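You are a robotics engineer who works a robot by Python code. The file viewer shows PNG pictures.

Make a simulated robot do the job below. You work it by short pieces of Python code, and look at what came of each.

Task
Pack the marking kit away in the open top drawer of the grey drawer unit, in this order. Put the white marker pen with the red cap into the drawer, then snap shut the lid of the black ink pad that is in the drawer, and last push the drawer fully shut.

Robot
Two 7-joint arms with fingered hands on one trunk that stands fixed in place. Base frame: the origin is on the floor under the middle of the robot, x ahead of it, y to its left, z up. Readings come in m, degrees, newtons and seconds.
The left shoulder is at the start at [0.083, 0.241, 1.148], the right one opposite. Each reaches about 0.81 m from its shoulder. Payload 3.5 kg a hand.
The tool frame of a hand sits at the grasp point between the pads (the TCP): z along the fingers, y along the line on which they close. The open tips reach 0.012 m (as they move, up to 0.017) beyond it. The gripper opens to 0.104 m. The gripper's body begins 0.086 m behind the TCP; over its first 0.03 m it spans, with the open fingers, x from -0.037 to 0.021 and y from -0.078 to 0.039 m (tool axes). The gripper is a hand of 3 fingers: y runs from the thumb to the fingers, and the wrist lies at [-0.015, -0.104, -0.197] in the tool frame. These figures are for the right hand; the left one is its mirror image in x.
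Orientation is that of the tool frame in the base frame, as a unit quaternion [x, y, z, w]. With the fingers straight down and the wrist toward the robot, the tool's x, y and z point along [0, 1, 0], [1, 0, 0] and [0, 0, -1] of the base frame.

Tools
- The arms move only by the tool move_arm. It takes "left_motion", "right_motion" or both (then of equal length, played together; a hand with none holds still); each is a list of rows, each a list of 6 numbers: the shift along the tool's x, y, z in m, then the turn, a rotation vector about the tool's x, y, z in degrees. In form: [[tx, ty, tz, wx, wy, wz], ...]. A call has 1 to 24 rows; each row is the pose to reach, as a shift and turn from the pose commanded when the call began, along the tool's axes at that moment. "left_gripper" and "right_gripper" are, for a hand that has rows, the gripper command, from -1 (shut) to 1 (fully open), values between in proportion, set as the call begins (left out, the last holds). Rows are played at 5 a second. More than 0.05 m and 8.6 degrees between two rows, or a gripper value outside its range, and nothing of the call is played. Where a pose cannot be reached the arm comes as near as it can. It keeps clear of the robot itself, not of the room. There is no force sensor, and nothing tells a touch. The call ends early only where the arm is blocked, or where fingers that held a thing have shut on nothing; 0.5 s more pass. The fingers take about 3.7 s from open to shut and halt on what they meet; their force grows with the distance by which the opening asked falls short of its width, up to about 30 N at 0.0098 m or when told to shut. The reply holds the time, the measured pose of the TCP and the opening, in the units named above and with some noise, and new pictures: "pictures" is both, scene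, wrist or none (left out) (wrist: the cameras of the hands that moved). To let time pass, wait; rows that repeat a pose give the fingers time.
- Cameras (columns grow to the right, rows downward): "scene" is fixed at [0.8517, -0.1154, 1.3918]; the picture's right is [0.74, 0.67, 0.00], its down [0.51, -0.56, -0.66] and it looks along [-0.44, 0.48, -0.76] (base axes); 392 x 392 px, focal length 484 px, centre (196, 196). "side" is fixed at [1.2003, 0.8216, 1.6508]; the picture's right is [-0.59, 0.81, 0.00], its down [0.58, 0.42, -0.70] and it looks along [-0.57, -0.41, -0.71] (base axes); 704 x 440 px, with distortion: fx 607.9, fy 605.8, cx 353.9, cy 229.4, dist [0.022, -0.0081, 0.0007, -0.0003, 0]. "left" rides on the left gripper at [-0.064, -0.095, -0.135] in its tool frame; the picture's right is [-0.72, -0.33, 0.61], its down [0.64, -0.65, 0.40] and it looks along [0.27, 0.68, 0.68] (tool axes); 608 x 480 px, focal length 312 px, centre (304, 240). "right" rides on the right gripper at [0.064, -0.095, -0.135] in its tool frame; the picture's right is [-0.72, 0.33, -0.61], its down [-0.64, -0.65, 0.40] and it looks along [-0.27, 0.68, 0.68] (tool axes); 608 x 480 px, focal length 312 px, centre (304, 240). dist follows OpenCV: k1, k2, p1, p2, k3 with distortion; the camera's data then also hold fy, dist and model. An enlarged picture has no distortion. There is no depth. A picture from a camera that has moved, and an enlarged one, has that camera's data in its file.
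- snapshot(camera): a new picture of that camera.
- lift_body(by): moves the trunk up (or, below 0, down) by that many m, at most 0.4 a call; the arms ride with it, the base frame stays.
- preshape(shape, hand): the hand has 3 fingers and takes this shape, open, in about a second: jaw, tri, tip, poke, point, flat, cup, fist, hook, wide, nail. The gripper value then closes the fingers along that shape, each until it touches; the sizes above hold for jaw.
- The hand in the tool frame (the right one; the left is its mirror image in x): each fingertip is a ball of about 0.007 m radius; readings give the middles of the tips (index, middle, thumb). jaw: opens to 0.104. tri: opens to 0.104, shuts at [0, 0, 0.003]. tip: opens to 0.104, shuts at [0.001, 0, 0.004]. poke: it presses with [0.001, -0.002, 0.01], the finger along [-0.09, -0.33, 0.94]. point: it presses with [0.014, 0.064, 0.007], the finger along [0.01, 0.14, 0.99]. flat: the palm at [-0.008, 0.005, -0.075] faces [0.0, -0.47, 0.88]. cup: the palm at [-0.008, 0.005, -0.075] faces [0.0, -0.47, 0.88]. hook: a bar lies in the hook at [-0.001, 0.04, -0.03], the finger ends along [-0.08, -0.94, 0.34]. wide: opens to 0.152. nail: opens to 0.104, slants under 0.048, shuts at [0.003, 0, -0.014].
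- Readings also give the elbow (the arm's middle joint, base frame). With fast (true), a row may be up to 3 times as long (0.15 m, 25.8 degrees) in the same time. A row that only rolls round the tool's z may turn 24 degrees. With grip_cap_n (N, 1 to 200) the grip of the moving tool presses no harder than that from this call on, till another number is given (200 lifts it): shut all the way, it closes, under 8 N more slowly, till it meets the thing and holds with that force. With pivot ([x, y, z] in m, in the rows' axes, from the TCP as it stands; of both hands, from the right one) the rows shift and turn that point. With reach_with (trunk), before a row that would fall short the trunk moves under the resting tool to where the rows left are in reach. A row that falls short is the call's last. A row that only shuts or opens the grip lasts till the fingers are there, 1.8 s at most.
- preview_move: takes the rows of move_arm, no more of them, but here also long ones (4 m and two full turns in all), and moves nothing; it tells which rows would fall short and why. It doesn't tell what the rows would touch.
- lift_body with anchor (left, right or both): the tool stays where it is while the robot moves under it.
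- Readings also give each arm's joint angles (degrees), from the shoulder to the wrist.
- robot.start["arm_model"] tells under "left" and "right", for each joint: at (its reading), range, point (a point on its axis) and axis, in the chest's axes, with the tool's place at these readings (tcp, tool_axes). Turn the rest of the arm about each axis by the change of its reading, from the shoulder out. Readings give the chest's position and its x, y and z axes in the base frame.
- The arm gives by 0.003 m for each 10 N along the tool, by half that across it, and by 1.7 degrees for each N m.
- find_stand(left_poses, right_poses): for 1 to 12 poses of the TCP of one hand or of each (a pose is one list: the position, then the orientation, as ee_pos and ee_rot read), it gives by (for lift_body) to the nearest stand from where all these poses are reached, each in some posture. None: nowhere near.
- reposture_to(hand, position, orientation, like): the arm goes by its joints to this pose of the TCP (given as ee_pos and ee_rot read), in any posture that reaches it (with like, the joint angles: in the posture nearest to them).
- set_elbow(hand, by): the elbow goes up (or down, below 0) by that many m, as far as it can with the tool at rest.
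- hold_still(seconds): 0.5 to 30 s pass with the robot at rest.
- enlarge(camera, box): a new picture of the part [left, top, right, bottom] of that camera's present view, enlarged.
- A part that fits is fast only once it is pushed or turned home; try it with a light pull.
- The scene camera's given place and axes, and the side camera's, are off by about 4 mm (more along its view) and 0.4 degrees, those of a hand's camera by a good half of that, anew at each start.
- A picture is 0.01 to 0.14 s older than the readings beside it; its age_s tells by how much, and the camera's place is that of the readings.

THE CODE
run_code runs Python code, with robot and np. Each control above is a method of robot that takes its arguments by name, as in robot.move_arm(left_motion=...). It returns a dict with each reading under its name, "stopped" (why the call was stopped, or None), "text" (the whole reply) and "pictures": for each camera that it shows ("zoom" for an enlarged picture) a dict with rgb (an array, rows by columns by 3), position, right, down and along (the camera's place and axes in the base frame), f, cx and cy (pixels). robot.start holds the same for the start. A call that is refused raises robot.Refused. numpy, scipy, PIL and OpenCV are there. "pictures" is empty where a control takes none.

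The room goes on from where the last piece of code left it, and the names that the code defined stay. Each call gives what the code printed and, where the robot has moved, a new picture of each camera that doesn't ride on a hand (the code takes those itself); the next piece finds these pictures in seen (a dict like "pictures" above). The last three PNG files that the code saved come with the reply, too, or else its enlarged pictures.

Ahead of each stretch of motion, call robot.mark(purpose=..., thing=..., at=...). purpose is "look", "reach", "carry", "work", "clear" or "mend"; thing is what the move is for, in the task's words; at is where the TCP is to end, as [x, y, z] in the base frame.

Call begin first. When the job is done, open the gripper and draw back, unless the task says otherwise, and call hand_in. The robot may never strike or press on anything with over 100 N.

Request:
begin()

```text
The code runs in /workdir/runs/start0.
time: 0.0
left_ee_pos: [0.3842, 0.443, 0.8966]
left_ee_rot: [0.707, 0.707, 0.001, 0.0]
left_grip_width: 0.1033
left_shape: jaw
left_fingertips: [[-0.0058, 0.0581, 0.0028], [0.0111, 0.0588, 0.0035], [0.0004, -0.0579, 0.0021]]
left_joint angles: [-40.2, 64.4, 49.7, 129.7, 62.8, -62.7, 21.2]
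left_elbow: [0.0088, 0.5243, 1.0652]
right_ee_pos: [0.446, 0.0824, 0.9438]
right_ee_rot: [0.707, 0.707, 0.0, 0.0]
right_grip_width: 0.1036
right_shape: jaw
right_fingertips: [[0.0066, 0.0581, 0.0027], [-0.0113, 0.0594, 0.0046], [0.0007, -0.058, 0.0024]]
right_joint angles: [99.7, -0.7, -91.0, 103.9, -126.6, 98.1, -77.7]
right_elbow: [0.3852, -0.2076, 1.1463]
trunk travel left (down, up): [-0.246, 0.508]
chest position: [0.0633, 0.0009, 1.1519]
chest axes: [[0.9846, 0.0, -0.1749], [0.0, 1.0, 0.0], [0.1749, 0.0, 0.9846]]
at 0 s; pictures: scene, side
```

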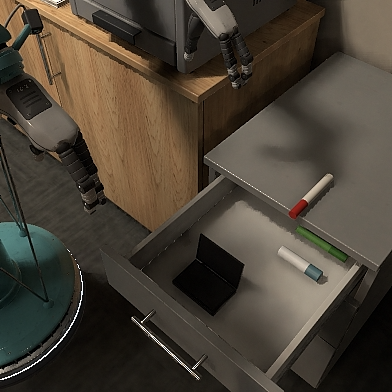

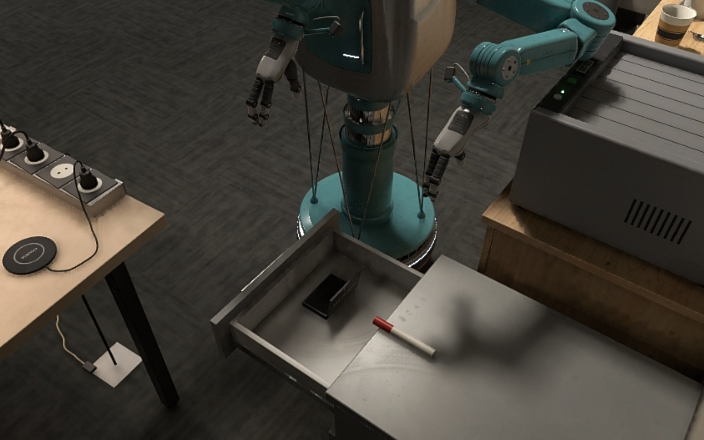

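```python
import json
from PIL import Image
print(robot.start.keys())
for k,v in robot.start['pictures'].items():
    print(k,{a:(b if a!='rgb' else b.shape) for a,b in v.items()})
print(robot.start['arm_model'])
P0=robot.start['pictures']
def save(p,name,s=1):
    im=Image.fromarray(np.asarray(p['rgb']).astype(np.uint8))
    if s!=1: im=im.resize((int(im.width*s),int(im.height*s)),Image.LANCZOS)
    im.save(name)
save(P0['scene'],'scene0.png',3)
save(P0['side'],'side0.png',2)
```

```text
dict_keys(['stopped', 'text', 'time', 'left_ee_pos', 'left_ee_rot', 'left_grip_width', 'left_shape', 'left_fingertips', 'left_joint angles', 'left_elbow', 'right_ee_pos', 'right_ee_rot', 'right_grip_width', 'right_shape', 'right_fingertips', 'right_joint angles', 'right_elbow', 'trunk travel left (down, up)', 'chest position', 'chest axes', 'pictures', 'arm_model'])
scene {'position': array([ 0.8517, -0.1154,  1.3918]), 'right': array([0.739 , 0.6737, 0.    ]), 'down': array([ 0.5087, -0.558 , -0.6556]), 'along': array([-0.4417,  0.4845, -0.7551]), 'f': 483.7, 'cx': 196.0, 'cy': 196.0, 'age_s': 0.024, 'rgb': (392, 392, 3)}
right {'position': array([0.3503, 0.1485, 1.0794]), 'right': array([ 0.3267, -0.7188,  0.6136]), 'down': array([-0.6515, -0.6416, -0.4047]), 'along': array([ 0.6847, -0.2676, -0.678 ]), 'f': 312.2, 'cx': 304.0, 'cy': 240.0, 'age_s': 0.04, 'rgb': (480, 608, 3)}
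left {'position': array([0.2905, 0.3798, 1.0321]), 'right': array([-0.3254, -0.7202, -0.6127]), 'down': array([-0.6524,  0.6401, -0.4059]), 'along': array([ 0.6845,  0.2677, -0.6781]), 'f': 312.2, 'cx': 304.0, 'cy': 240.0, 'age_s': 0.034, 'rgb': (480, 608, 3)}
side {'position': array([1.2003, 0.8216, 1.6508]), 'right': array([-0.5868,  0.8098,  0.    ]), 'down': array([ 0.5756,  0.4171, -0.7033]), 'along': array([-0.5695, -0.4127, -0.7109]), 'f': 607.9, 'cx': 353.9, 'cy': 229.4, 'fy': 605.8, 'dist': array([ 0.022 , -0.0081,  0.0007, -0.0003,  0.    ]), 'model': 'radial', 'age_s': 0.035, 'rgb': (440, 704, 3)}
{'left': {'at': [-40.19, 64.41, 49.71, 129.68, 62.77, -62.68, 21.23], 'range': [[-66.0, 170.0], [-23.0, 147.0], [-147.0, 147.0], [2.0, 144.0], [-164.0, 164.0], [-115.0, 115.0], [-172.0, 172.0]], 'point': [[0.02, 0.1735, 0.0], [0.02, 0.2405, 0.0], [-0.0052, 0.3221, -0.0299], [-0.0371, 0.522, -0.0964], [0.0541, 0.5193, -0.0755], [0.2244, 0.4582, -0.0198], [0.2647, 0.4582, -0.0573]], 'axis': [[0.0, -1.0, 0.0], [0.7639, 0.0, -0.6453], [0.2787, -0.9019, 0.3299], [0.2063, -0.2793, -0.9378], [-0.8998, 0.3224, -0.294], [-0.2475, -0.932, -0.2648], [-0.7323, 0.0009, 0.681]], 'slides': [False, False, False, False, False, False, False], 'tcp': [0.3618, 0.4429, -0.1958], 'tool_axes': [[0.0009, 1.0, -0.0004], [0.9846, -0.0008, 0.1749], [0.1749, -0.0006, -0.9846]]}, 'right': {'at': [99.71, -0.73, -90.99, 103.94, -126.59, 98.08, -77.66], 'range': [[-66.0, 170.0], [-23.0, 147.0], [-147.0, 147.0], [2.0, 144.0], [-164.0, 164.0], [-115.0, 115.0], [-172.0, 172.0]], 'point': [[0.02, -0.1735, 0.0], [0.02, -0.2405, 0.0], [0.1092, -0.2394, 0.0153], [0.317, -0.2079, 0.0503], [0.3224, -0.1145, 0.0496], [0.2756, 0.0686, 0.0384], [0.3159, 0.0686, 0.0009]], 'axis': [[0.0, -1.0, 0.0], [0.1687, 0.0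, -0.9857], [0.9856, 0.0128, 0.1687], [-0.1689, 0.0173, 0.9855], [-0.247, 0.9672, -0.0593], [-0.6654, -0.2137, -0.7152], [0.7321, -0.0001, -0.6811]], 'slides': [False, False, False, False, False, False, False], 'tcp': [0.413, 0.0837, -0.1376], 'tool_axes': [[0.0001, 1.0, 0.0], [0.9846, -0.0001, 0.1748], [0.1748, 0.0, -0.9846]]}}
at 0 s; pictures: scene0.png, side0.png
```

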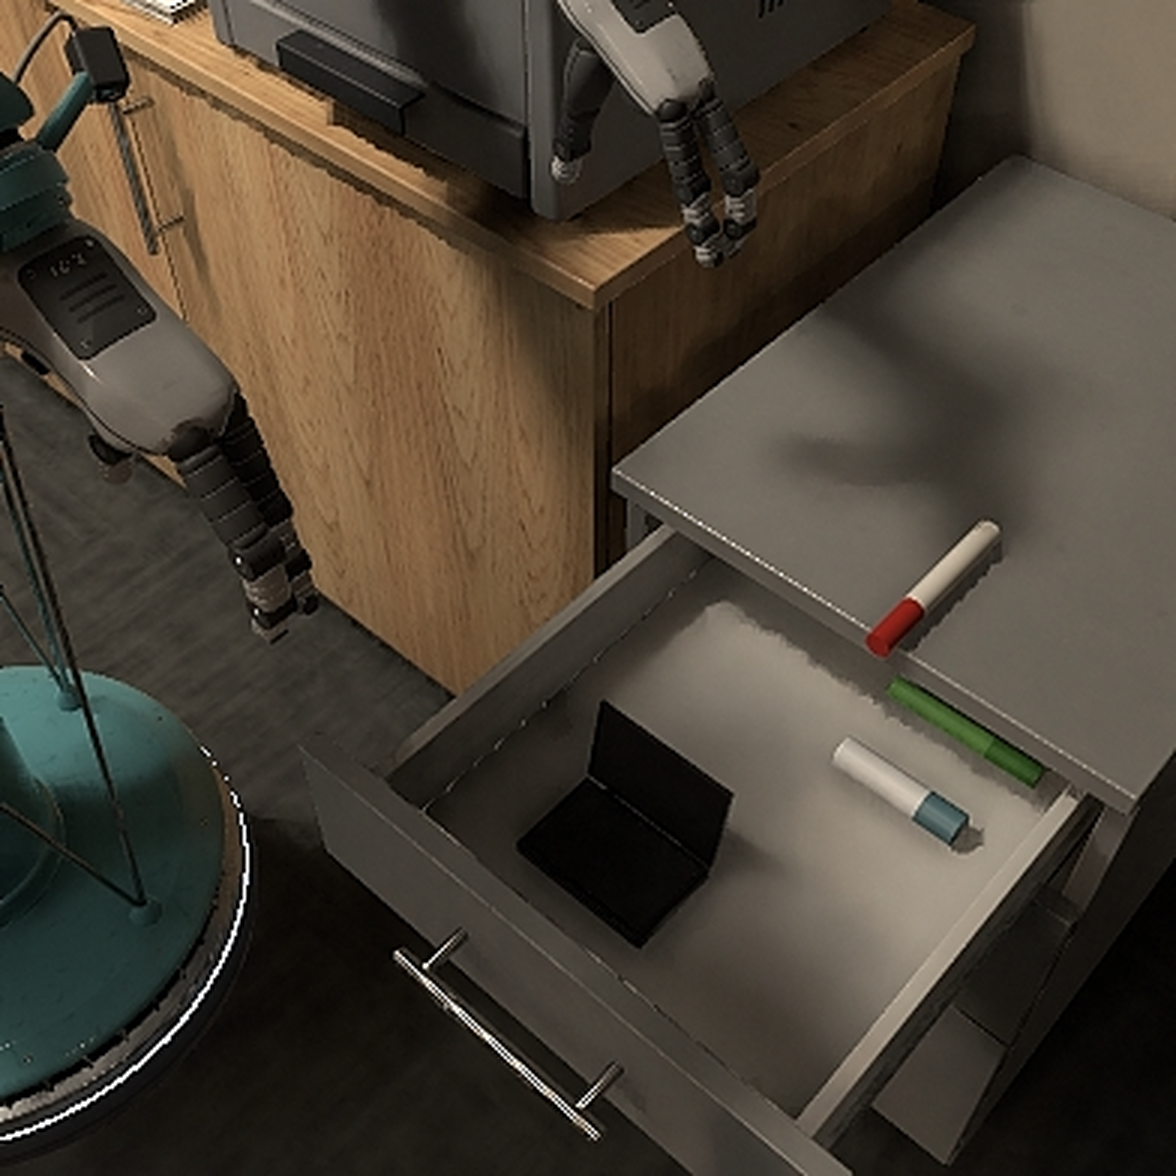

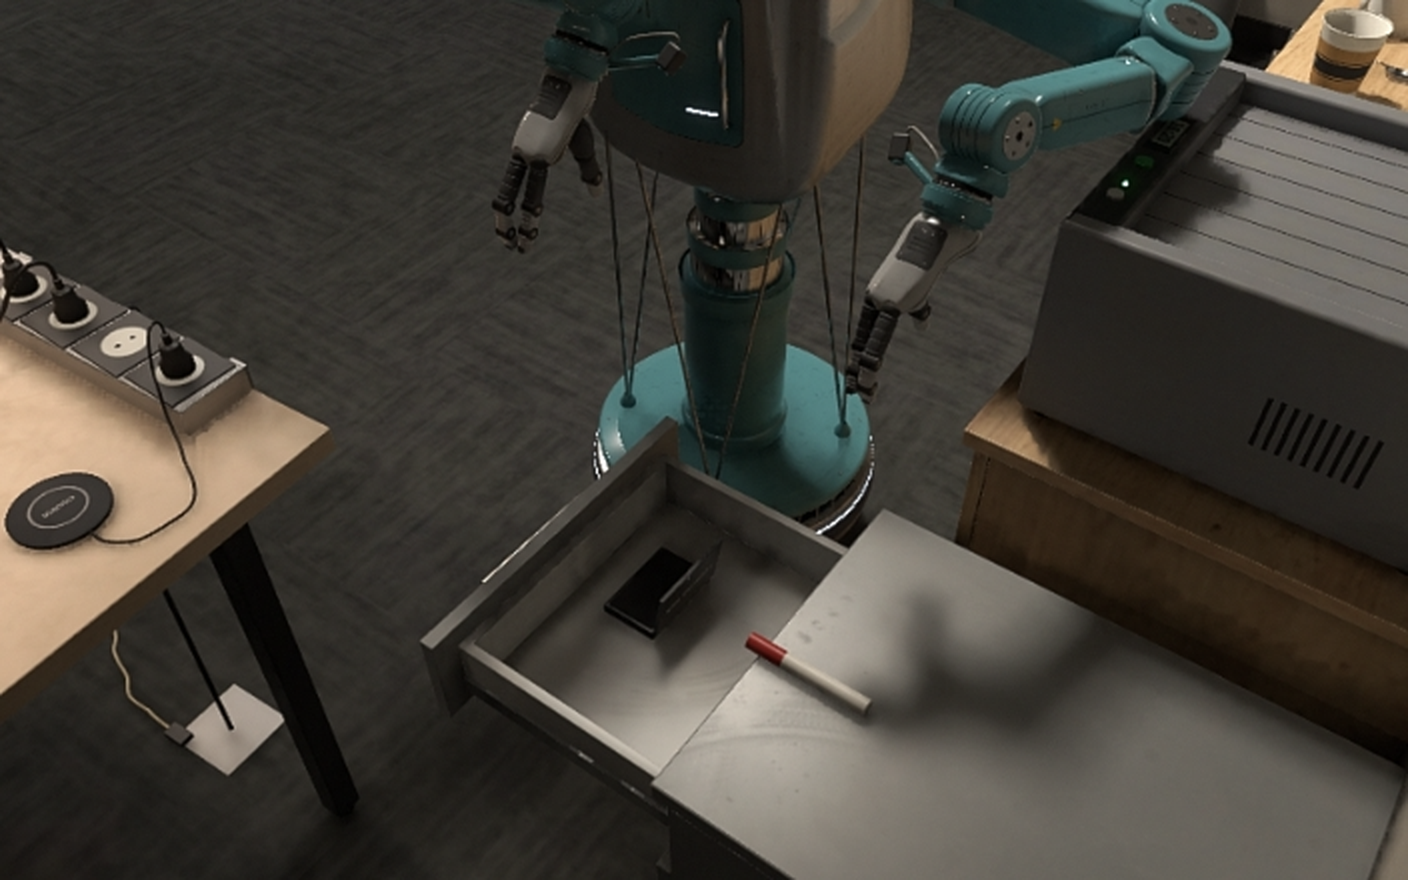

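```python
save(P0['left'],'left0.png',2)
save(P0['right'],'right0.png',2)
```

```text
at 0 s; pictures: left0.png, right0.png
```

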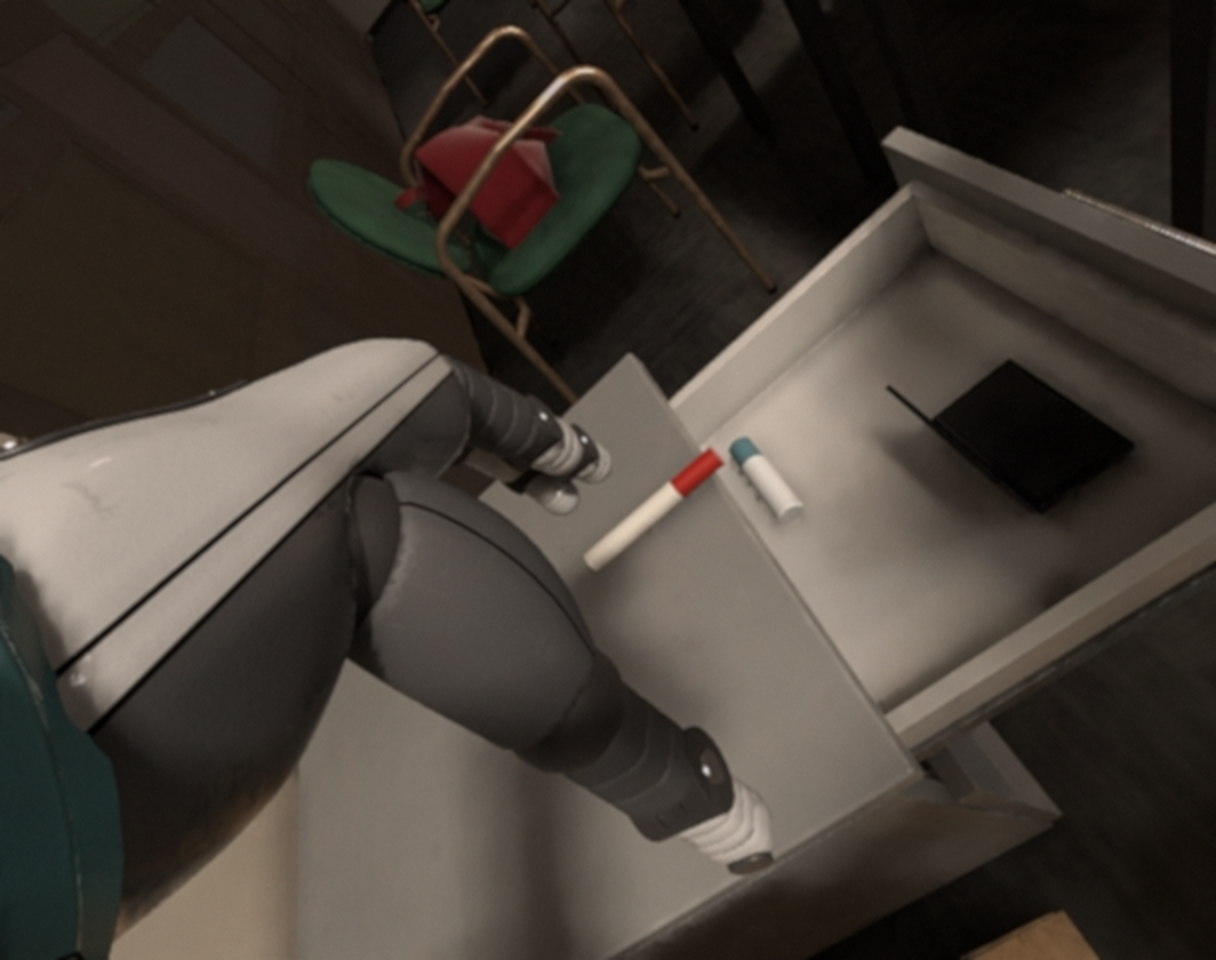

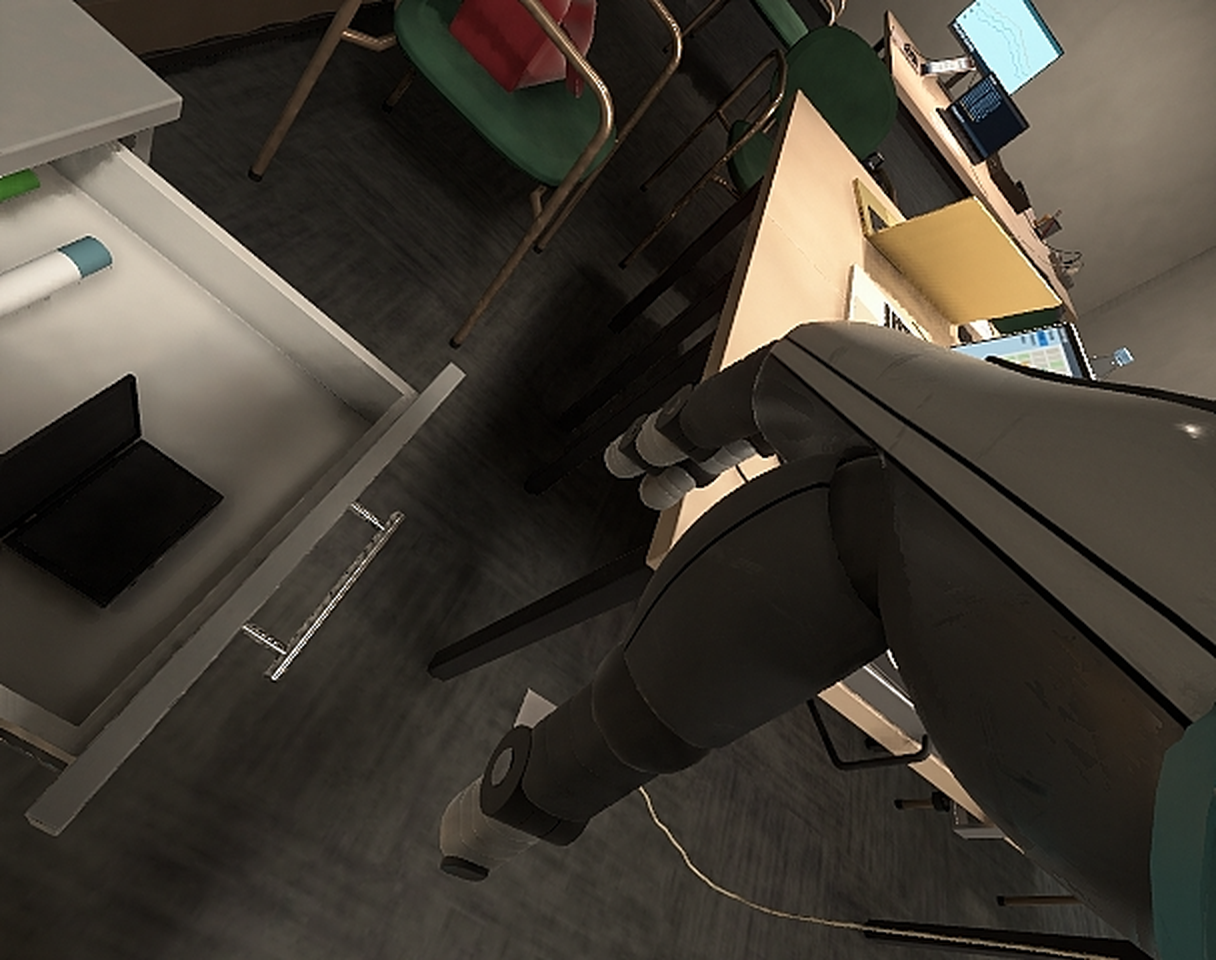

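```python
Z={}
def enl(cam,box,name,gamma=1.0):
    r=robot.enlarge(camera=cam,box=box)
    p=r['pictures']['zoom']
    Z[name]=p
    a=np.asarray(p['rgb']).astype(float)/255
    a=(a**gamma*255).astype(np.uint8)
    Image.fromarray(a).save(name+'.png')
    print(name,{k:(b if k!='rgb' else b.shape) for k,b in p.items()})
    return p
enl('scene',[160,220,260,320],'z_pad_scene',0.5)
enl('side',[285,245,375,335],'z_pad_side',0.5)
```

```text
z_pad_scene {'position': array([ 0.8517, -0.1154,  1.3918]), 'right': array([0.739 , 0.6737, 0.    ]), 'down': array([ 0.5087, -0.558 , -0.6556]), 'along': array([-0.4417,  0.4845, -0.7551]), 'f': 1896.1, 'cx': 141.1, 'cy': -94.1, 'age_s': 0.024, 'rgb': (392, 392, 3)}
z_pad_side {'position': array([1.2003, 0.8216, 1.6508]), 'right': array([-0.5868,  0.8098,  0.    ]), 'down': array([ 0.5756,  0.4171, -0.7033]), 'along': array([-0.5695, -0.4127, -0.7109]), 'f': 2975.8, 'cx': 468.9, 'cy': -76.8, 'age_s': 0.035, 'rgb': (442, 704, 3)}
at 0 s; pictures: z_pad_scene.png, z_pad_side.png
```

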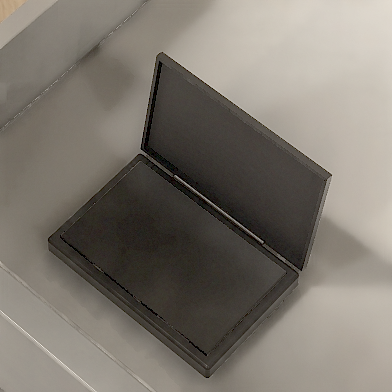

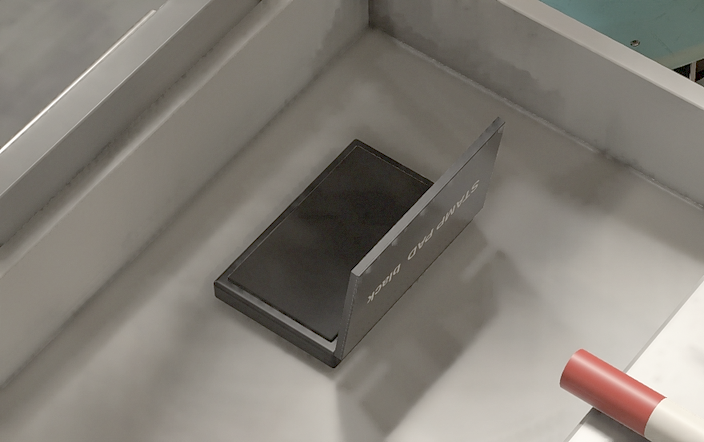

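```python
import cv2
def ray(p,u,v):
    fx=p['f']; fy=p.get('fy',fx)
    if 'dist' in p and p['dist'] is not None:
        K=np.array([[fx,0,p['cx']],[0,fy,p['cy']],[0,0,1]])
        x,y=cv2.undistortPoints(np.array([[[u,v]]],float),K,np.array(p['dist'],float))[0,0]
    else:
        x=(u-p['cx'])/fx; y=(v-p['cy'])/fy
    d=np.array(p['right'])*x+np.array(p['down'])*y+np.array(p['along'])
    return np.array(p['position'],float),d/np.linalg.norm(d)
def tri(*obs):
    A=np.zeros((3,3));b=np.zeros(3);rs=[]
    for p,u,v in obs:
        o,d=ray(p,u,v);M=np.eye(3)-np.outer(d,d);A+=M;b+=M@o;rs.append((o,M))
    X=np.linalg.solve(A,b)
    return X.round(4),[round(float(np.linalg.norm(M@(X-o))),4) for o,M in rs]
def onz(p,u,v,z):
    o,d=ray(p,u,v); return (o+d*(z-o[2])/d[2]).round(4)
def proj(p,X):
    X=np.array(X,float)-np.array(p['position'])
    x=X@np.array(p['right']);y=X@np.array(p['down']);z=X@np.array(p['along'])
    x/=z;y/=z
    if 'dist' in p:
        k1,k2,p1,p2,k3=p['dist'];r2=x*x+y*y
        s=1+k1*r2+k2*r2*r2
        x,y=x*s+2*p1*x*y+p2*(r2+2*x*x),y*s+p1*(r2+2*y*y)+2*p2*x*y
    return np.array([p['cx']+p['f']*x,p['cy']+p.get('fy',p['f'])*y])
a=Z['z_pad_scene'];b=Z['z_pad_side']
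print('lid top -x',tri((a,161,53),(b,501,119)))
print('lid top +x',tri((a,330,175),(b,355,274)))
print('base front -x top',tri((a,48,238),(b,357,139)))
print('base front +x top',tri((a,209,368),(b,214,282)))
print('base back +x ',tri((a,299,274),(b,336,356)))
enl('scene',[275,160,345,230],'z_pen_scene',0.8)
enl('side',[360,305,450,365],'z_pen_side',0.8)
enl('left',[280,205,420,305],'z_pen_left',0.8)
```

```text
lid top -x (array([0.4743, 0.3119, 0.6254]), [0.0021, 0.0021])
lid top +x (array([0.583 , 0.312 , 0.6255]), [0.0014, 0.0014])
base front -x top (array([0.4742, 0.2266, 0.5527]), [0.0023, 0.0023])
base front +x top (array([0.5829, 0.2266, 0.5543]), [0.0022, 0.0022])
base back +x  (array([0.5817, 0.2969, 0.552 ]), [0.0022, 0.0022])
z_pen_scene {'position': array([ 0.8517, -0.1154,  1.3918]), 'right': array([0.739 , 0.6737, 0.    ]), 'down': array([ 0.5087, -0.558 , -0.6556]), 'along': array([-0.4417,  0.4845, -0.7551]), 'f': 2708.7, 'cx': -442.4, 'cy': 201.6, 'age_s': 0.024, 'rgb': (392, 392, 3)}
z_pen_side {'position': array([1.2003, 0.8216, 1.6508]), 'right': array([-0.5868,  0.8098,  0.    ]), 'down': array([ 0.5756,  0.4171, -0.7033]), 'along': array([-0.5695, -0.4127, -0.7109]), 'f': 4472.1, 'cx': -23.8, 'cy': -557.6, 'age_s': 0.035, 'rgb': (442, 704, 3)}
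z_pen_left {'position': array([0.2905, 0.3798, 1.0321]), 'right': array([-0.3254, -0.7202, -0.6127]), 'down': array([-0.6524,  0.6401, -0.4059]), 'along': array([ 0.6845,  0.2677, -0.6781]), 'f': 1355.9, 'cx': 104.2, 'cy': 174.9, 'age_s': 0.034, 'rgb': (480, 608, 3)}
at 0 s; pictures: z_pen_scene.png, z_pen_side.png, z_pen_left.png
```

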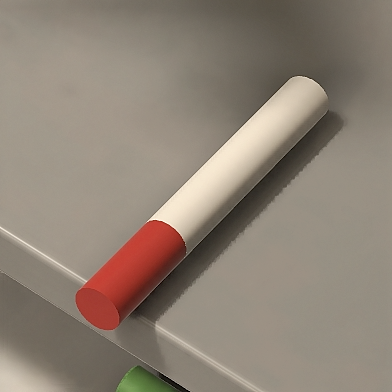

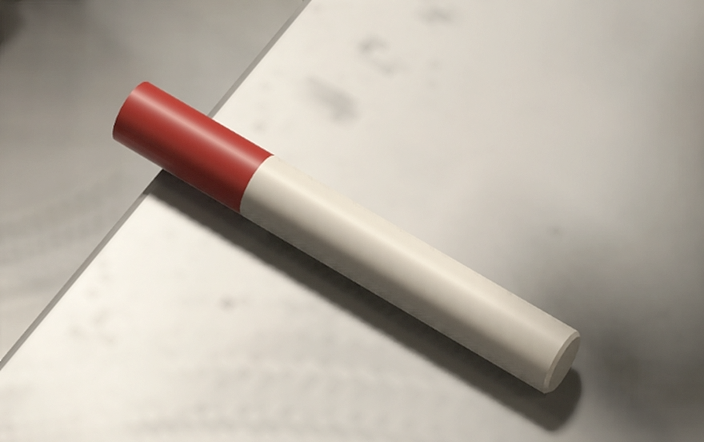

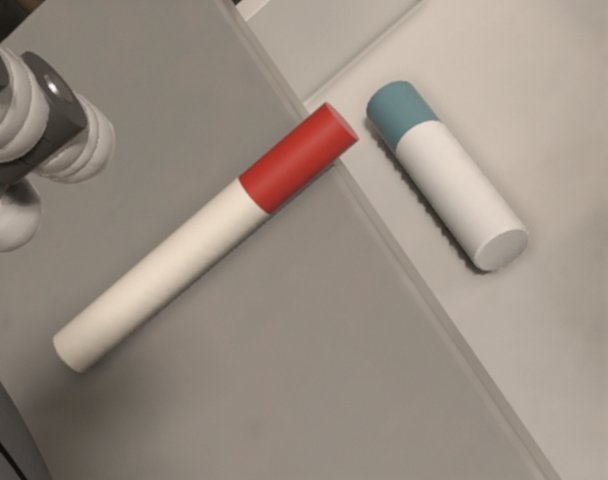

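```python
a=Z['z_pen_scene'];b=Z['z_pen_side'];c=Z['z_pen_left']
print('cap end',tri((a,97,309),(b,131,110),(c,342,121)), tri((a,97,309),(b,131,110)))
print('butt',tri((a,309,96),(b,565,362),(c,68,355)),tri((a,309,96),(b,565,362)))
S=P0['scene'];D=P0['side'];L=P0['left'];R=P0['right']
print('unit top corner -x',tri((S,613/3,467/3),(D,884/2,510/2),(L,918/2,772/2)))
print('unit top corner +x',tri((S,1133/3,800/3),(D,654/2,783/2),(L,630/2,353/2),(R,181/2,97/2)))
print('front top outer -x',tri((S,300/3,745/3),(D,669/2,417/2),(R,56/2,836/2)))
print('front top outer +x',tri((D,421/2,641/2),(L,897/2,127/2),(R,465/2,374/2)))
print('front top inner +x',tri((D,434/2,648/2),(L,882/2,142/2),(R,451/2,362/2)))
print('handle -x',tri((S,398/3,955/3),(R,272/2,678/2)))
print('handle +x',tri((S,600/3,1135/3),(R,399/2,515/2)))
print('floor corner front +x',tri((L,932/2,247/2),(R,374/2,424/2)))
print('glue cap',tri((S,957/3,830/3),(L,740/2,445/2),(R,100/2,252/2)))
print('glue butt',tri((S,843/3,752/3),(L,791/2,513/2)))
print('green +x',tri((S,1038/3,776/3),(R,36/2,179/2)))
print('side top +x front',tri((D,466/2,645/2),(L,915/2,187/2),(R,411/2,397/2)))
enl('scene',[90,230,290,392],'z_front_scene',0.6)
enl('side',[200,195,460,440],'z_drawer_side',0.6)
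enl('scene',[190,130,392,392],'z_dr_scene',0.6)
```

```text
cap end (array([0.5971, 0.4347, 0.6716]), [0.0015, 0.0014, 0.0006]) (array([0.5975, 0.4349, 0.6722]), [0.0014, 0.0014])
butt (array([0.5969, 0.5688, 0.6712]), [0.0014, 0.0016, 0.0013]) (array([0.5972, 0.5694, 0.6719]), [0.0013, 0.0013])
unit top corner -x (array([0.3595, 0.449 , 0.6614]), [0.0015, 0.0019, 0.0029])
unit top corner +x (array([0.7729, 0.4493, 0.6621]), [0.0023, 0.0022, 0.0023, 0.0022])
front top outer -x (array([0.3583, 0.1508, 0.6334]), [0.0033, 0.0028, 0.0017])
front top outer +x (array([0.773 , 0.1517, 0.6401]), [0.0004, 0.0007, 0.0005])
front top inner +x (array([0.7717, 0.1683, 0.6406]), [0.0009, 0.001, 0.0001])
handle -x (array([0.486 , 0.1114, 0.5706]), [0.0007, 0.0007])
handle +x (array([0.6522, 0.1133, 0.5719]), [0.0001, 0.0001])
floor corner front +x (array([0.724 , 0.1839, 0.552 ]), [0.0016, 0.0016])
glue cap (array([0.6872, 0.4295, 0.5539]), [0.001, 0.0014, 0.0016])
glue butt (array([0.5939, 0.43  , 0.5524]), [0.001, 0.001])
green +x (array([0.7049, 0.5046, 0.5506]), [0.0016, 0.0016])
side top +x front (array([0.7357, 0.1732, 0.6088]), [0.0004, 0.0009, 0.0011])
z_front_scene {'position': array([ 0.8517, -0.1154,  1.3918]), 'right': array([0.739 , 0.6737, 0.    ]), 'down': array([ 0.5087, -0.558 , -0.6556]), 'along': array([-0.4417,  0.4845, -0.7551]), 'f': 948.0, 'cx': 207.8, 'cy': 7.8, 'age_s': 0.024, 'rgb': (392, 392, 3)}
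z_drawer_side {'position': array([1.2003, 0.8216, 1.6508]), 'right': array([-0.5868,  0.8098,  0.    ]), 'down': array([ 0.5756,  0.4171, -0.7033]), 'along': array([-0.5695, -0.4127, -0.7109]), 'f': 1095.2, 'cx': 394.8, 'cy': 62.1, 'age_s': 0.035, 'rgb': (442, 704, 3)}
z_dr_scene {'position': array([ 0.8517, -0.1154,  1.3918]), 'right': array([0.739 , 0.6737, 0.    ]), 'down': array([ 0.5087, -0.558 , -0.6556]), 'along': array([-0.4417,  0.4845, -0.7551]), 'f': 723.7, 'cx': 98.7, 'cy': 98.7, 'age_s': 0.024, 'rgb': (392, 392, 3)}
at 0 s; pictures: z_front_scene.png, z_drawer_side.png, z_dr_scene.png
```

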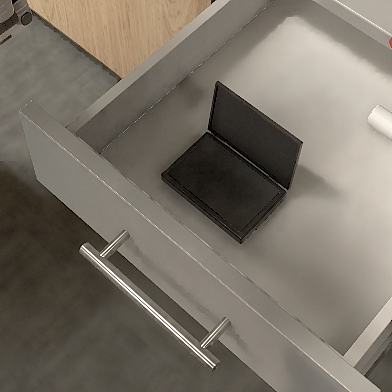

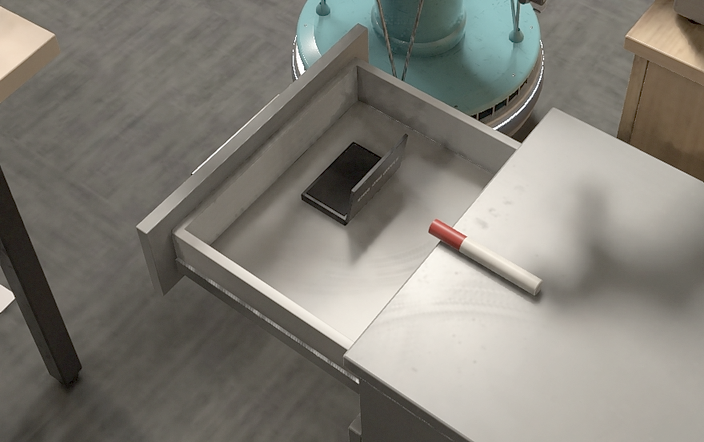

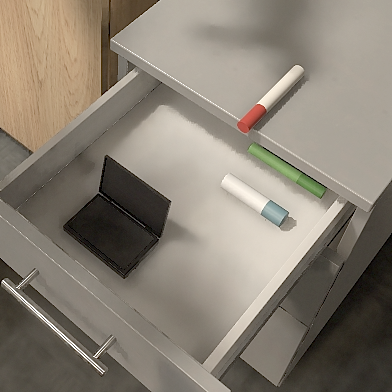

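```python
from scipy.spatial.transform import Rotation as Rot
print('cab corner',tri((S,595/3,290/3),(D,965/2,430/2)))
print('printer bottom corner',tri((S,553/3,222/3),(D,1022/2,408/2)))
print('desk corner',tri((D,331/2,430/2),(R,648/2,562/2)))
for z in (0.95,1.0,1.05,1.1): print('printer top',onz(D,1068/2,220/2,z),onz(D,1228/2,62/2,z))
q0=[0.7071,0.7071,0,0]
for nm,p in dict(pen=[0.597,0.502,0.678],place=[0.655,0.32,0.557],lid=[0.53,0.33,0.62],press=[0.53,0.24,0.565],push0=[0.57,0.08,0.575],push1=[0.57,0.40,0.575]).items():
    for h in('left','right'):
        try:
            r=robot.find_stand(**{h+'_poses':[p+q0]})
            print(nm,h,r['text'])
        except Exception as e: print(nm,h,e)
```

```text
cab corner (array([0.2963, 0.4994, 0.7603]), [0.0023, 0.0023])
printer bottom corner (array([0.2268, 0.533 , 0.7626]), [0.0016, 0.0016])
desk corner (array([ 0.6688, -0.0606,  0.7304]), [0.0075, 0.0075])
printer top [0.1522 0.509  0.95  ] [-0.2653  0.5249  0.95  ]
printer top [0.227  0.5313 1.    ] [-0.1607  0.5461  1.    ]
printer top [0.3018 0.5536 1.05  ] [-0.0561  0.5673  1.05  ]
printer top [0.3765 0.5759 1.1   ] [0.0484 0.5884 1.1   ]
pen left by: -0.2
pen right by: None
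place left by: -0.2
place right by: None
lid left by: -0.1
lid right by: None
press left by: -0.1
press right by: None
push0 left by: -0.1
push0 right by: -0.2
push1 left by: -0.2
push1 right by: None
at 0 s; pictures: scene, side
```

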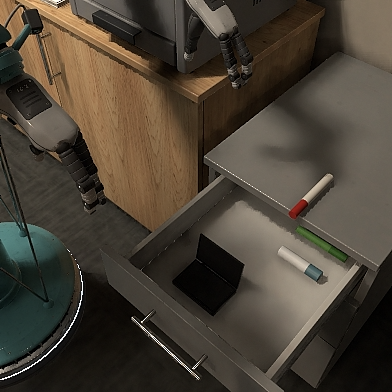

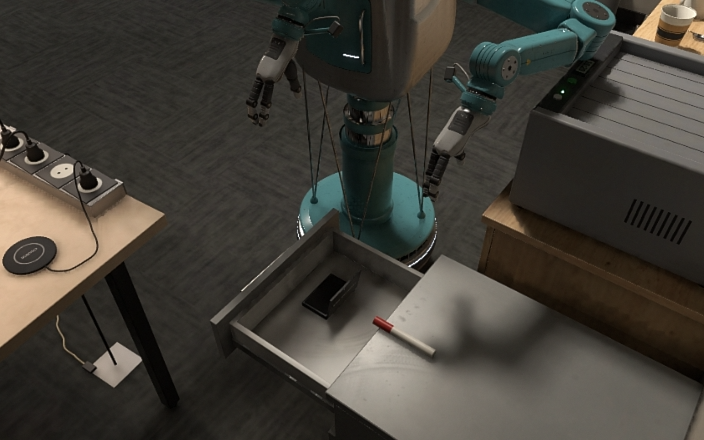

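```python
AM=robot.start['arm_model']
st=robot.start
def pose(r,h='left'):
    return np.array(r[h+'_ee_pos'],float),Rot.from_quat(r[h+'_ee_rot'])
R0=Rot.from_quat([0.70710678,0.70710678,0,0])
CMD={'left':(np.array(st['left_ee_pos']),R0),'right':(np.array(st['right_ee_pos']),R0)}
def rows_to(h,poses):
    p0,r0=CMD[h]
    return [list(map(float,np.r_[r0.inv().apply(np.array(p)-p0),(r0.inv()*r).as_rotvec(degrees=True)])) for p,r in poses]
print(robot.find_stand(left_poses=[list(st['left_ee_pos'])+q0])['text'])
for nm,p in dict(pre=[0.597,0.502,0.85],pen=[0.597,0.502,0.678],place=[0.655,0.32,0.557],lid=[0.53,0.33,0.62],press=[0.53,0.24,0.565],push0=[0.57,0.08,0.575],push1=[0.57,0.40,0.575]).items():
    r=robot.preview_move(left_motion=rows_to('left',[(p,R0)]))
    print(nm,r['text'],[k for k in r])
```

```text
by: 0.0
pre every row is in reach
left fingertips at the last pose, as now bent (base frame): [[0.656, 0.496, 0.846], [0.657, 0.513, 0.845], [0.539, 0.502, 0.847]] ['stopped', 'text', 'every row is in reach', 'left fingertips at the last pose, as now bent (base frame)', 'pictures']
pen every row is in reach
left fingertips at the last pose, as now bent (base frame): [[0.656, 0.496, 0.674], [0.657, 0.513, 0.673], [0.539, 0.502, 0.675]] ['stopped', 'text', 'every row is in reach', 'left fingertips at the last pose, as now bent (base frame)', 'pictures']
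place left hand would fall short: row 1 (row 1: the arm is stretched; short by 0.042 m and 0.0 degrees; the last pose is in reach with the trunk moved by -0.1 m; with reach_with the robot looks for a place from which the rows are in reach)
left fingertips at the last pose, as now bent (base frame): [[0.714, 0.313, 0.553], [0.715, 0.33, 0.552], [0.597, 0.32, 0.554]] ['stopped', 'text', 'left hand would fall short', 'left fingertips at the last pose, as now bent (base frame)', 'pictures']
lid every row is in reach
left fingertips at the last pose, as now bent (base frame): [[0.589, 0.324, 0.616], [0.59, 0.341, 0.615], [0.472, 0.33, 0.617]] ['stopped', 'text', 'every row is in reach', 'left fingertips at the last pose, as now bent (base frame)', 'pictures']
press every row is in reach
left fingertips at the last pose, as now bent (base frame): [[0.589, 0.234, 0.561], [0.59, 0.251, 0.56], [0.472, 0.24, 0.562]] ['stopped', 'text', 'every row is in reach', 'left fingertips at the last pose, as now bent (base frame)', 'pictures']
push0 every row is in reach
left fingertips at the last pose, as now bent (base frame): [[0.628, 0.074, 0.571], [0.629, 0.091, 0.57], [0.511, 0.08, 0.572]] ['stopped', 'text', 'every row is in reach', 'left fingertips at the last pose, as now bent (base frame)', 'pictures']
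push1 every row is in reach
left fingertips at the last pose, as now bent (base frame): [[0.629, 0.394, 0.571], [0.63, 0.411, 0.57], [0.512, 0.4, 0.572]] ['stopped', 'text', 'every row is in reach', 'left fingertips at the last pose, as now bent (base frame)', 'pictures']
at 0 s; pictures: scene, side
```

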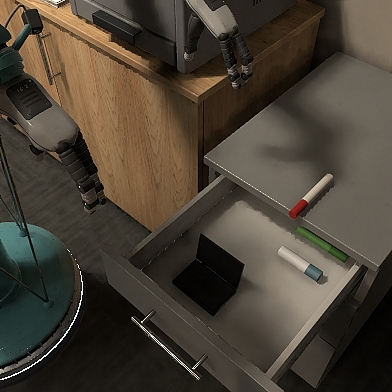

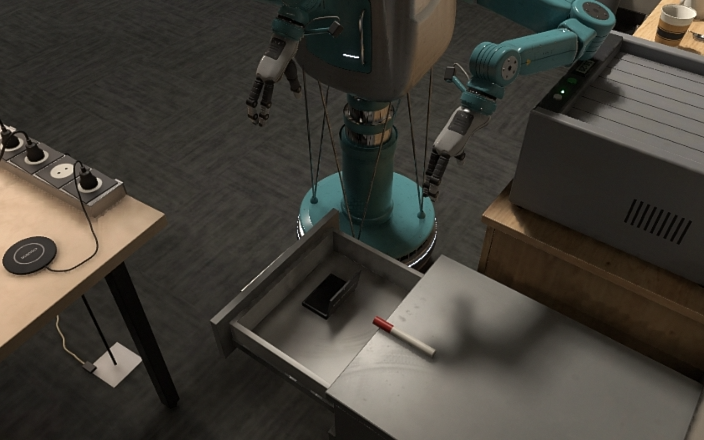

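```python
def fk(q,h='left',r=st):
    m=AM[h];pts=np.array(m['point'],float);ax=np.array(m['axis'],float)
    tcp=np.array(m['tcp'],float);T=np.array(m['tool_axes'],float).T
    for i in range(7):
        Rr=Rot.from_rotvec(ax[i]/np.linalg.norm(ax[i])*np.radians(q[i]-m['at'][i])).as_matrix()
        c=pts[i].copy()
        pts[i+1:]=(pts[i+1:]-c)@Rr.T+c; ax[i+1:]=ax[i+1:]@Rr.T
        tcp=Rr@(tcp-c)+c;T=Rr@T
    C=np.array(r['chest axes']).T;c=np.array(r['chest position'])
    return pts@C.T+c,ax@C.T,C@tcp+c,C@T
def ik(q,p,rot,h='left',r=st):
    q=np.array(q,float)
    for _ in range(60):
        pts,ax,t,T=fk(q,h,r)
        e=np.r_[np.array(p)-t,(rot*Rot.from_matrix(T).inv()).as_rotvec()]
        if np.linalg.norm(e)<1e-5:break
        J=np.array([np.r_[np.cross(ax[i],t-pts[i]),ax[i]] for i in range(7)]).T
        q+=np.degrees(J.T@np.linalg.solve(J@J.T+1e-4*np.eye(6),e))
    return q
def boxd(p,lo,hi): return np.linalg.norm(np.maximum(0,np.maximum(np.array(lo)-p,p-np.array(hi))))
def clr(pts):
    seg=[pts[1]+(pts[3]-pts[1])*t for t in np.linspace(0,1,12)]+[pts[3]+(pts[5]-pts[3])*t for t in np.linspace(0,1,12)]
    return round(min(boxd(p,[-0.2,0.531,0.76],[0.227,0.95,1.0]) for p in seg),3),round(min(boxd(p,[-0.8,0.499,0],[0.296,0.95,0.76]) for p in seg),3)
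def sim(way,q=None,r=st,n=5):
    q=np.array(r['left_joint angles'] if q is None else q,float)
    p=fk(q,'left',r)[2]
    for w in way:
        for t in np.linspace(0,1,n*4+1)[1:]:
            q=ik(q,p+(np.array(w)-p)*t,R0,'left',r)
            if abs(t*n-round(t*n))<1e-6:
                pts,_,tc,_=fk(q,'left',r);print(tc.round(3),'elbow',pts[3].round(3),clr(pts),q.round(0))
        p=np.array(w)
print(clr(fk(st['left_joint angles'])[0]))
sim([[0.597,0.502,0.75],[0.597,0.502,0.678]])
print()
sim([[0.56,0.42,0.885],[0.597,0.502,0.75],[0.597,0.502,0.678]])
enl('side',[500,0,660,130],'z_elbow',0.7)
```

```text
(np.float64(0.064), np.float64(0.303))
[0.427 0.455 0.867] elbow [0.052 0.537 1.089] (np.float64(0.081), np.float64(0.306)) [-37.  75.  38. 120.  61. -52.  25.]
[0.47  0.467 0.837] elbow [0.114 0.543 1.141] (np.float64(0.089), np.float64(0.284)) [-37.  91.  25. 108.  62. -35.  34.]
[0.512 0.479 0.808] elbow [0.189 0.524 1.177] (np.float64(0.118), np.float64(0.27)) [-51. 108.  24.  95.  66. -18.  42.]
[0.555 0.49  0.779] elbow [0.253 0.491 1.174] (np.float64(0.146), np.float64(0.266)) [-62. 122.  22.  79.  96.  -5.  23.]
[0.597 0.502 0.75 ] elbow [0.267 0.479 1.108] (np.float64(0.122), np.float64(0.267)) [-87. 124.  54.  59. 117. -16.  -9.]
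[0.597 0.502 0.736] elbow [0.269 0.475 1.096] (np.float64(0.115), np.float64(0.256)) [-91. 125.  57.  56. 120. -15. -12.]
[0.597 0.502 0.721] elbow [0.271 0.47  1.083] (np.float64(0.109), np.float64(0.245)) [-95. 126.  61.  53. 122. -15. -16.]
[0.597 0.502 0.707] elbow [0.272 0.464 1.069] (np.float64(0.105), np.float64(0.233)) [-99. 128.  65.  50. 124. -16. -20.]
[0.597 0.502 0.692] elbow [0.274 0.457 1.054] (np.float64(0.103), np.float64(0.222)) [-104.  130.   69.   45.  127.  -16.  -25.]
[0.597 0.502 0.678] elbow [0.276 0.448 1.038] (np.float64(0.104), np.float64(0.211)) [-108.  132.   75.   40.  129.  -17.  -30.]

[0.42  0.439 0.894] elbow [0.048 0.536 1.088] (np.float64(0.088), np.float64(0.328)) [-37.  74.  43. 125.  62. -58.  27.]
[0.455 0.434 0.891] elbow [0.089 0.543 1.122] (np.float64(0.111), np.float64(0.336)) [-36.  84.  37. 119.  62. -51.  33.]
[0.49  0.429 0.889] elbow [0.133 0.54  1.161] (np.float64(0.133), np.float64(0.343)) [-38.  96.  34. 113.  64. -43.  39.]
[0.525 0.425 0.887] elbow [0.175 0.527 1.188] (np.float64(0.159), np.float64(0.353)) [-43. 106.  34. 106.  68. -37.  43.]
[0.56  0.42  0.885] elbow [0.213 0.51  1.201] (np.float64(0.181), np.float64(0.365)) [-48. 114.  35.  98.  73. -32.  43.]
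[0.567 0.436 0.858] elbow [0.225 0.505 1.193] (np.float64(0.172), np.float64(0.343)) [-54. 116.  35.  92.  75. -26.  40.]
[0.575 0.453 0.831] elbow [0.239 0.499 1.182] (np.float64(0.164), np.float64(0.321)) [-59. 118.  35.  86.  80. -21.  36.]
[0.582 0.469 0.804] elbow [0.252 0.492 1.167] (np.float64(0.155), np.float64(0.302)) [-66. 121.  36.  78.  89. -16.  26.]
[0.59  0.486 0.777] elbow [0.26  0.487 1.14 ] (np.float64(0.139), np.float64(0.285)) [-76. 122.  44.  70. 102. -15.  11.]
[0.597 0.502 0.75 ] elbow [0.265 0.48  1.106] (np.float64(0.118), np.float64(0.266)) [-88. 123.  56.  59. 115. -16.  -7.]
[0.597 0.502 0.736] elbow [0.267 0.476 1.094] (np.float64(0.112), np.float64(0.255)) [-92. 125.  59.  56. 117. -16. -11.]
[0.597 0.502 0.721] elbow [0.269 0.471 1.081] (np.float64(0.107), np.float64(0.244)) [-96. 126.  63.  53. 119. -16. -14.]
[0.597 0.502 0.707] elbow [0.271 0.465 1.067] (np.float64(0.103), np.float64(0.233)) [-100.  127.   67.   50.  122.  -16.  -19.]
[0.597 0.502 0.692] elbow [0.273 0.457 1.052] (np.float64(0.101), np.float64(0.221)) [-104.  129.   71.   45.  125.  -17.  -24.]
[0.597 0.502 0.678] elbow [0.275 0.448 1.037] (np.float64(0.103), np.float64(0.21)) [-108.  132.   76.   40.  127.  -18.  -29.]
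z_elbow {'position': array([1.2003, 0.8216, 1.6508]), 'right': array([-0.5868,  0.8098,  0.    ]), 'down': array([ 0.5756,  0.4171, -0.7033]), 'along': array([-0.5695, -0.4127, -0.7109]), 'f': 2062.7, 'cx': -412.0, 'cy': 778.7, 'age_s': 0.035, 'rgb': (442, 704, 3)}
at 0 s; pictures: z_elbow.png
```

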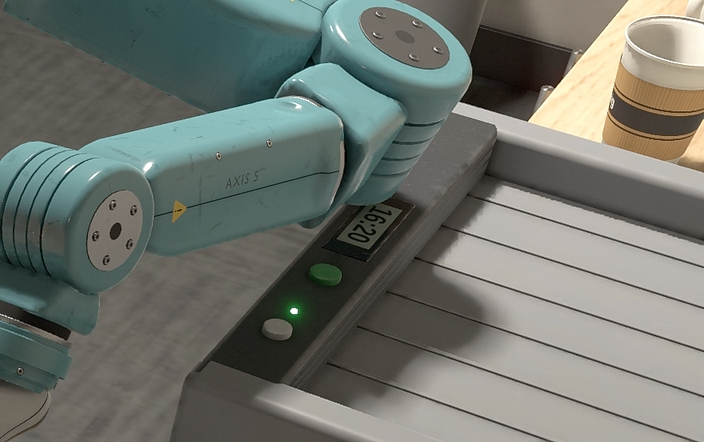

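```python
from scipy.spatial.transform import Slerp
from scipy.interpolate import CubicSpline, PchipInterpolator
def path(h,way,n,ease=True):
    """smooth path via waypoints [(p,rot)], n rows"""
    ps=np.array([CMD[h][0]]+[w[0] for w in way],float)
    rs=Rot.concatenate([CMD[h][1]]+[w[1] for w in way])
    d=np.linalg.norm(np.diff(ps,axis=0),axis=1)
    a=np.array([(rs[i].inv()*rs[i+1]).magnitude() for i in range(len(way))])
    s=np.r_[0,np.cumsum(np.maximum(np.maximum(d,a*0.33),1e-5))];s/=s[-1]
    f=PchipInterpolator(s,ps);sl=Slerp(s,rs)
    t=np.linspace(0,1,n+1)[1:]
    if ease: t=0.4*t+0.6*(3*t**2-2*t**3)
    t=np.clip(t,0,1)
    return [(f(x),sl(x)) for x in t]
def show(r,h='left'):
    print('stopped',r['stopped'],'t',r['time'],'pos',r[h+'_ee_pos'],'rot',r[h+'_ee_rot'],'w',r[h+'_grip_width'])
    print(' tips',r[h+'_fingertips'],'q',r[h+'_joint angles'],'elbow',r[h+'_elbow'],'chest',r['chest position'],r['chest axes'][0])
    if h=='left': print(' clr',clr(fk(r['left_joint angles'],'left',r)[0]))
def play(h,poses,**kw):
    global last
    r=robot.move_arm(**{h+'_motion':rows_to(h,poses)},**kw)
    last=r
    if r['stopped'] is None: CMD[h]=(np.array(poses[-1][0],float),poses[-1][1])
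    else:
        CMD[h]=pose(r,h);print(r['text'])
    show(r,h)
    return r
robot.mark(purpose='reach',thing='white marker pen with the red cap',at=[0.597,0.502,0.678])
r=play('left',path('left',[([0.56,0.43,0.90],R0)],7),left_gripper=-0.2,pictures='wrist')
print(r['text'])
save(r['pictures']['left'],'l1.png',2)
```

```text
stopped None t 1.8 pos [0.5612, 0.4293, 0.8992] rot [0.707, 0.707, -0.002, -0.001] w 0.0413
 tips [[-0.0055, 0.0284, 0.0041], [0.0102, 0.0285, 0.004], [0.0001, -0.0277, 0.0023]] q [-46.7, 112.8, 36.5, 96.4, 78.1, -34.0, 36.2] elbow [0.206, 0.5129, 1.2019] chest [0.0634, 0.0008, 1.1521] [0.9846, 0.0, -0.1749]
 clr (np.float64(0.184), np.float64(0.377))
time: 1.8
left_ee_pos: [0.5612, 0.4293, 0.8992]
left_ee_rot: [0.707, 0.707, -0.002, -0.001]
left_grip_width: 0.0413
left_shape: jaw
left_fingertips: [[-0.0055, 0.0284, 0.0041], [0.0102, 0.0285, 0.004], [0.0001, -0.0277, 0.0023]]
left_joint angles: [-46.7, 112.8, 36.5, 96.4, 78.1, -34.0, 36.2]
left_elbow: [0.206, 0.5129, 1.2019]
right_ee_pos: [0.4462, 0.0823, 0.9436]
right_ee_rot: [0.707, 0.707, 0.0, 0.0]
right_grip_width: 0.1036
right_shape: jaw
right_fingertips: [[0.0066, 0.0581, 0.0027], [-0.0113, 0.0594, 0.0046], [0.0007, -0.058, 0.0024]]
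right_joint angles: [99.7, -0.7, -91.0, 103.9, -126.6, 98.1, -77.6]
right_elbow: [0.3852, -0.2076, 1.1463]
left joints allow a turn about the tool's z of: [0.0, -120.0]
trunk travel left (down, up): [-0.246, 0.508]
chest position: [0.0634, 0.0008, 1.1521]
chest axes: [[0.9846, 0.0, -0.1749], [0.0, 1.0, 0.0001], [0.1749, -0.0001, 0.9846]]
at 2 s; pictures: scene, side, l1.png
```

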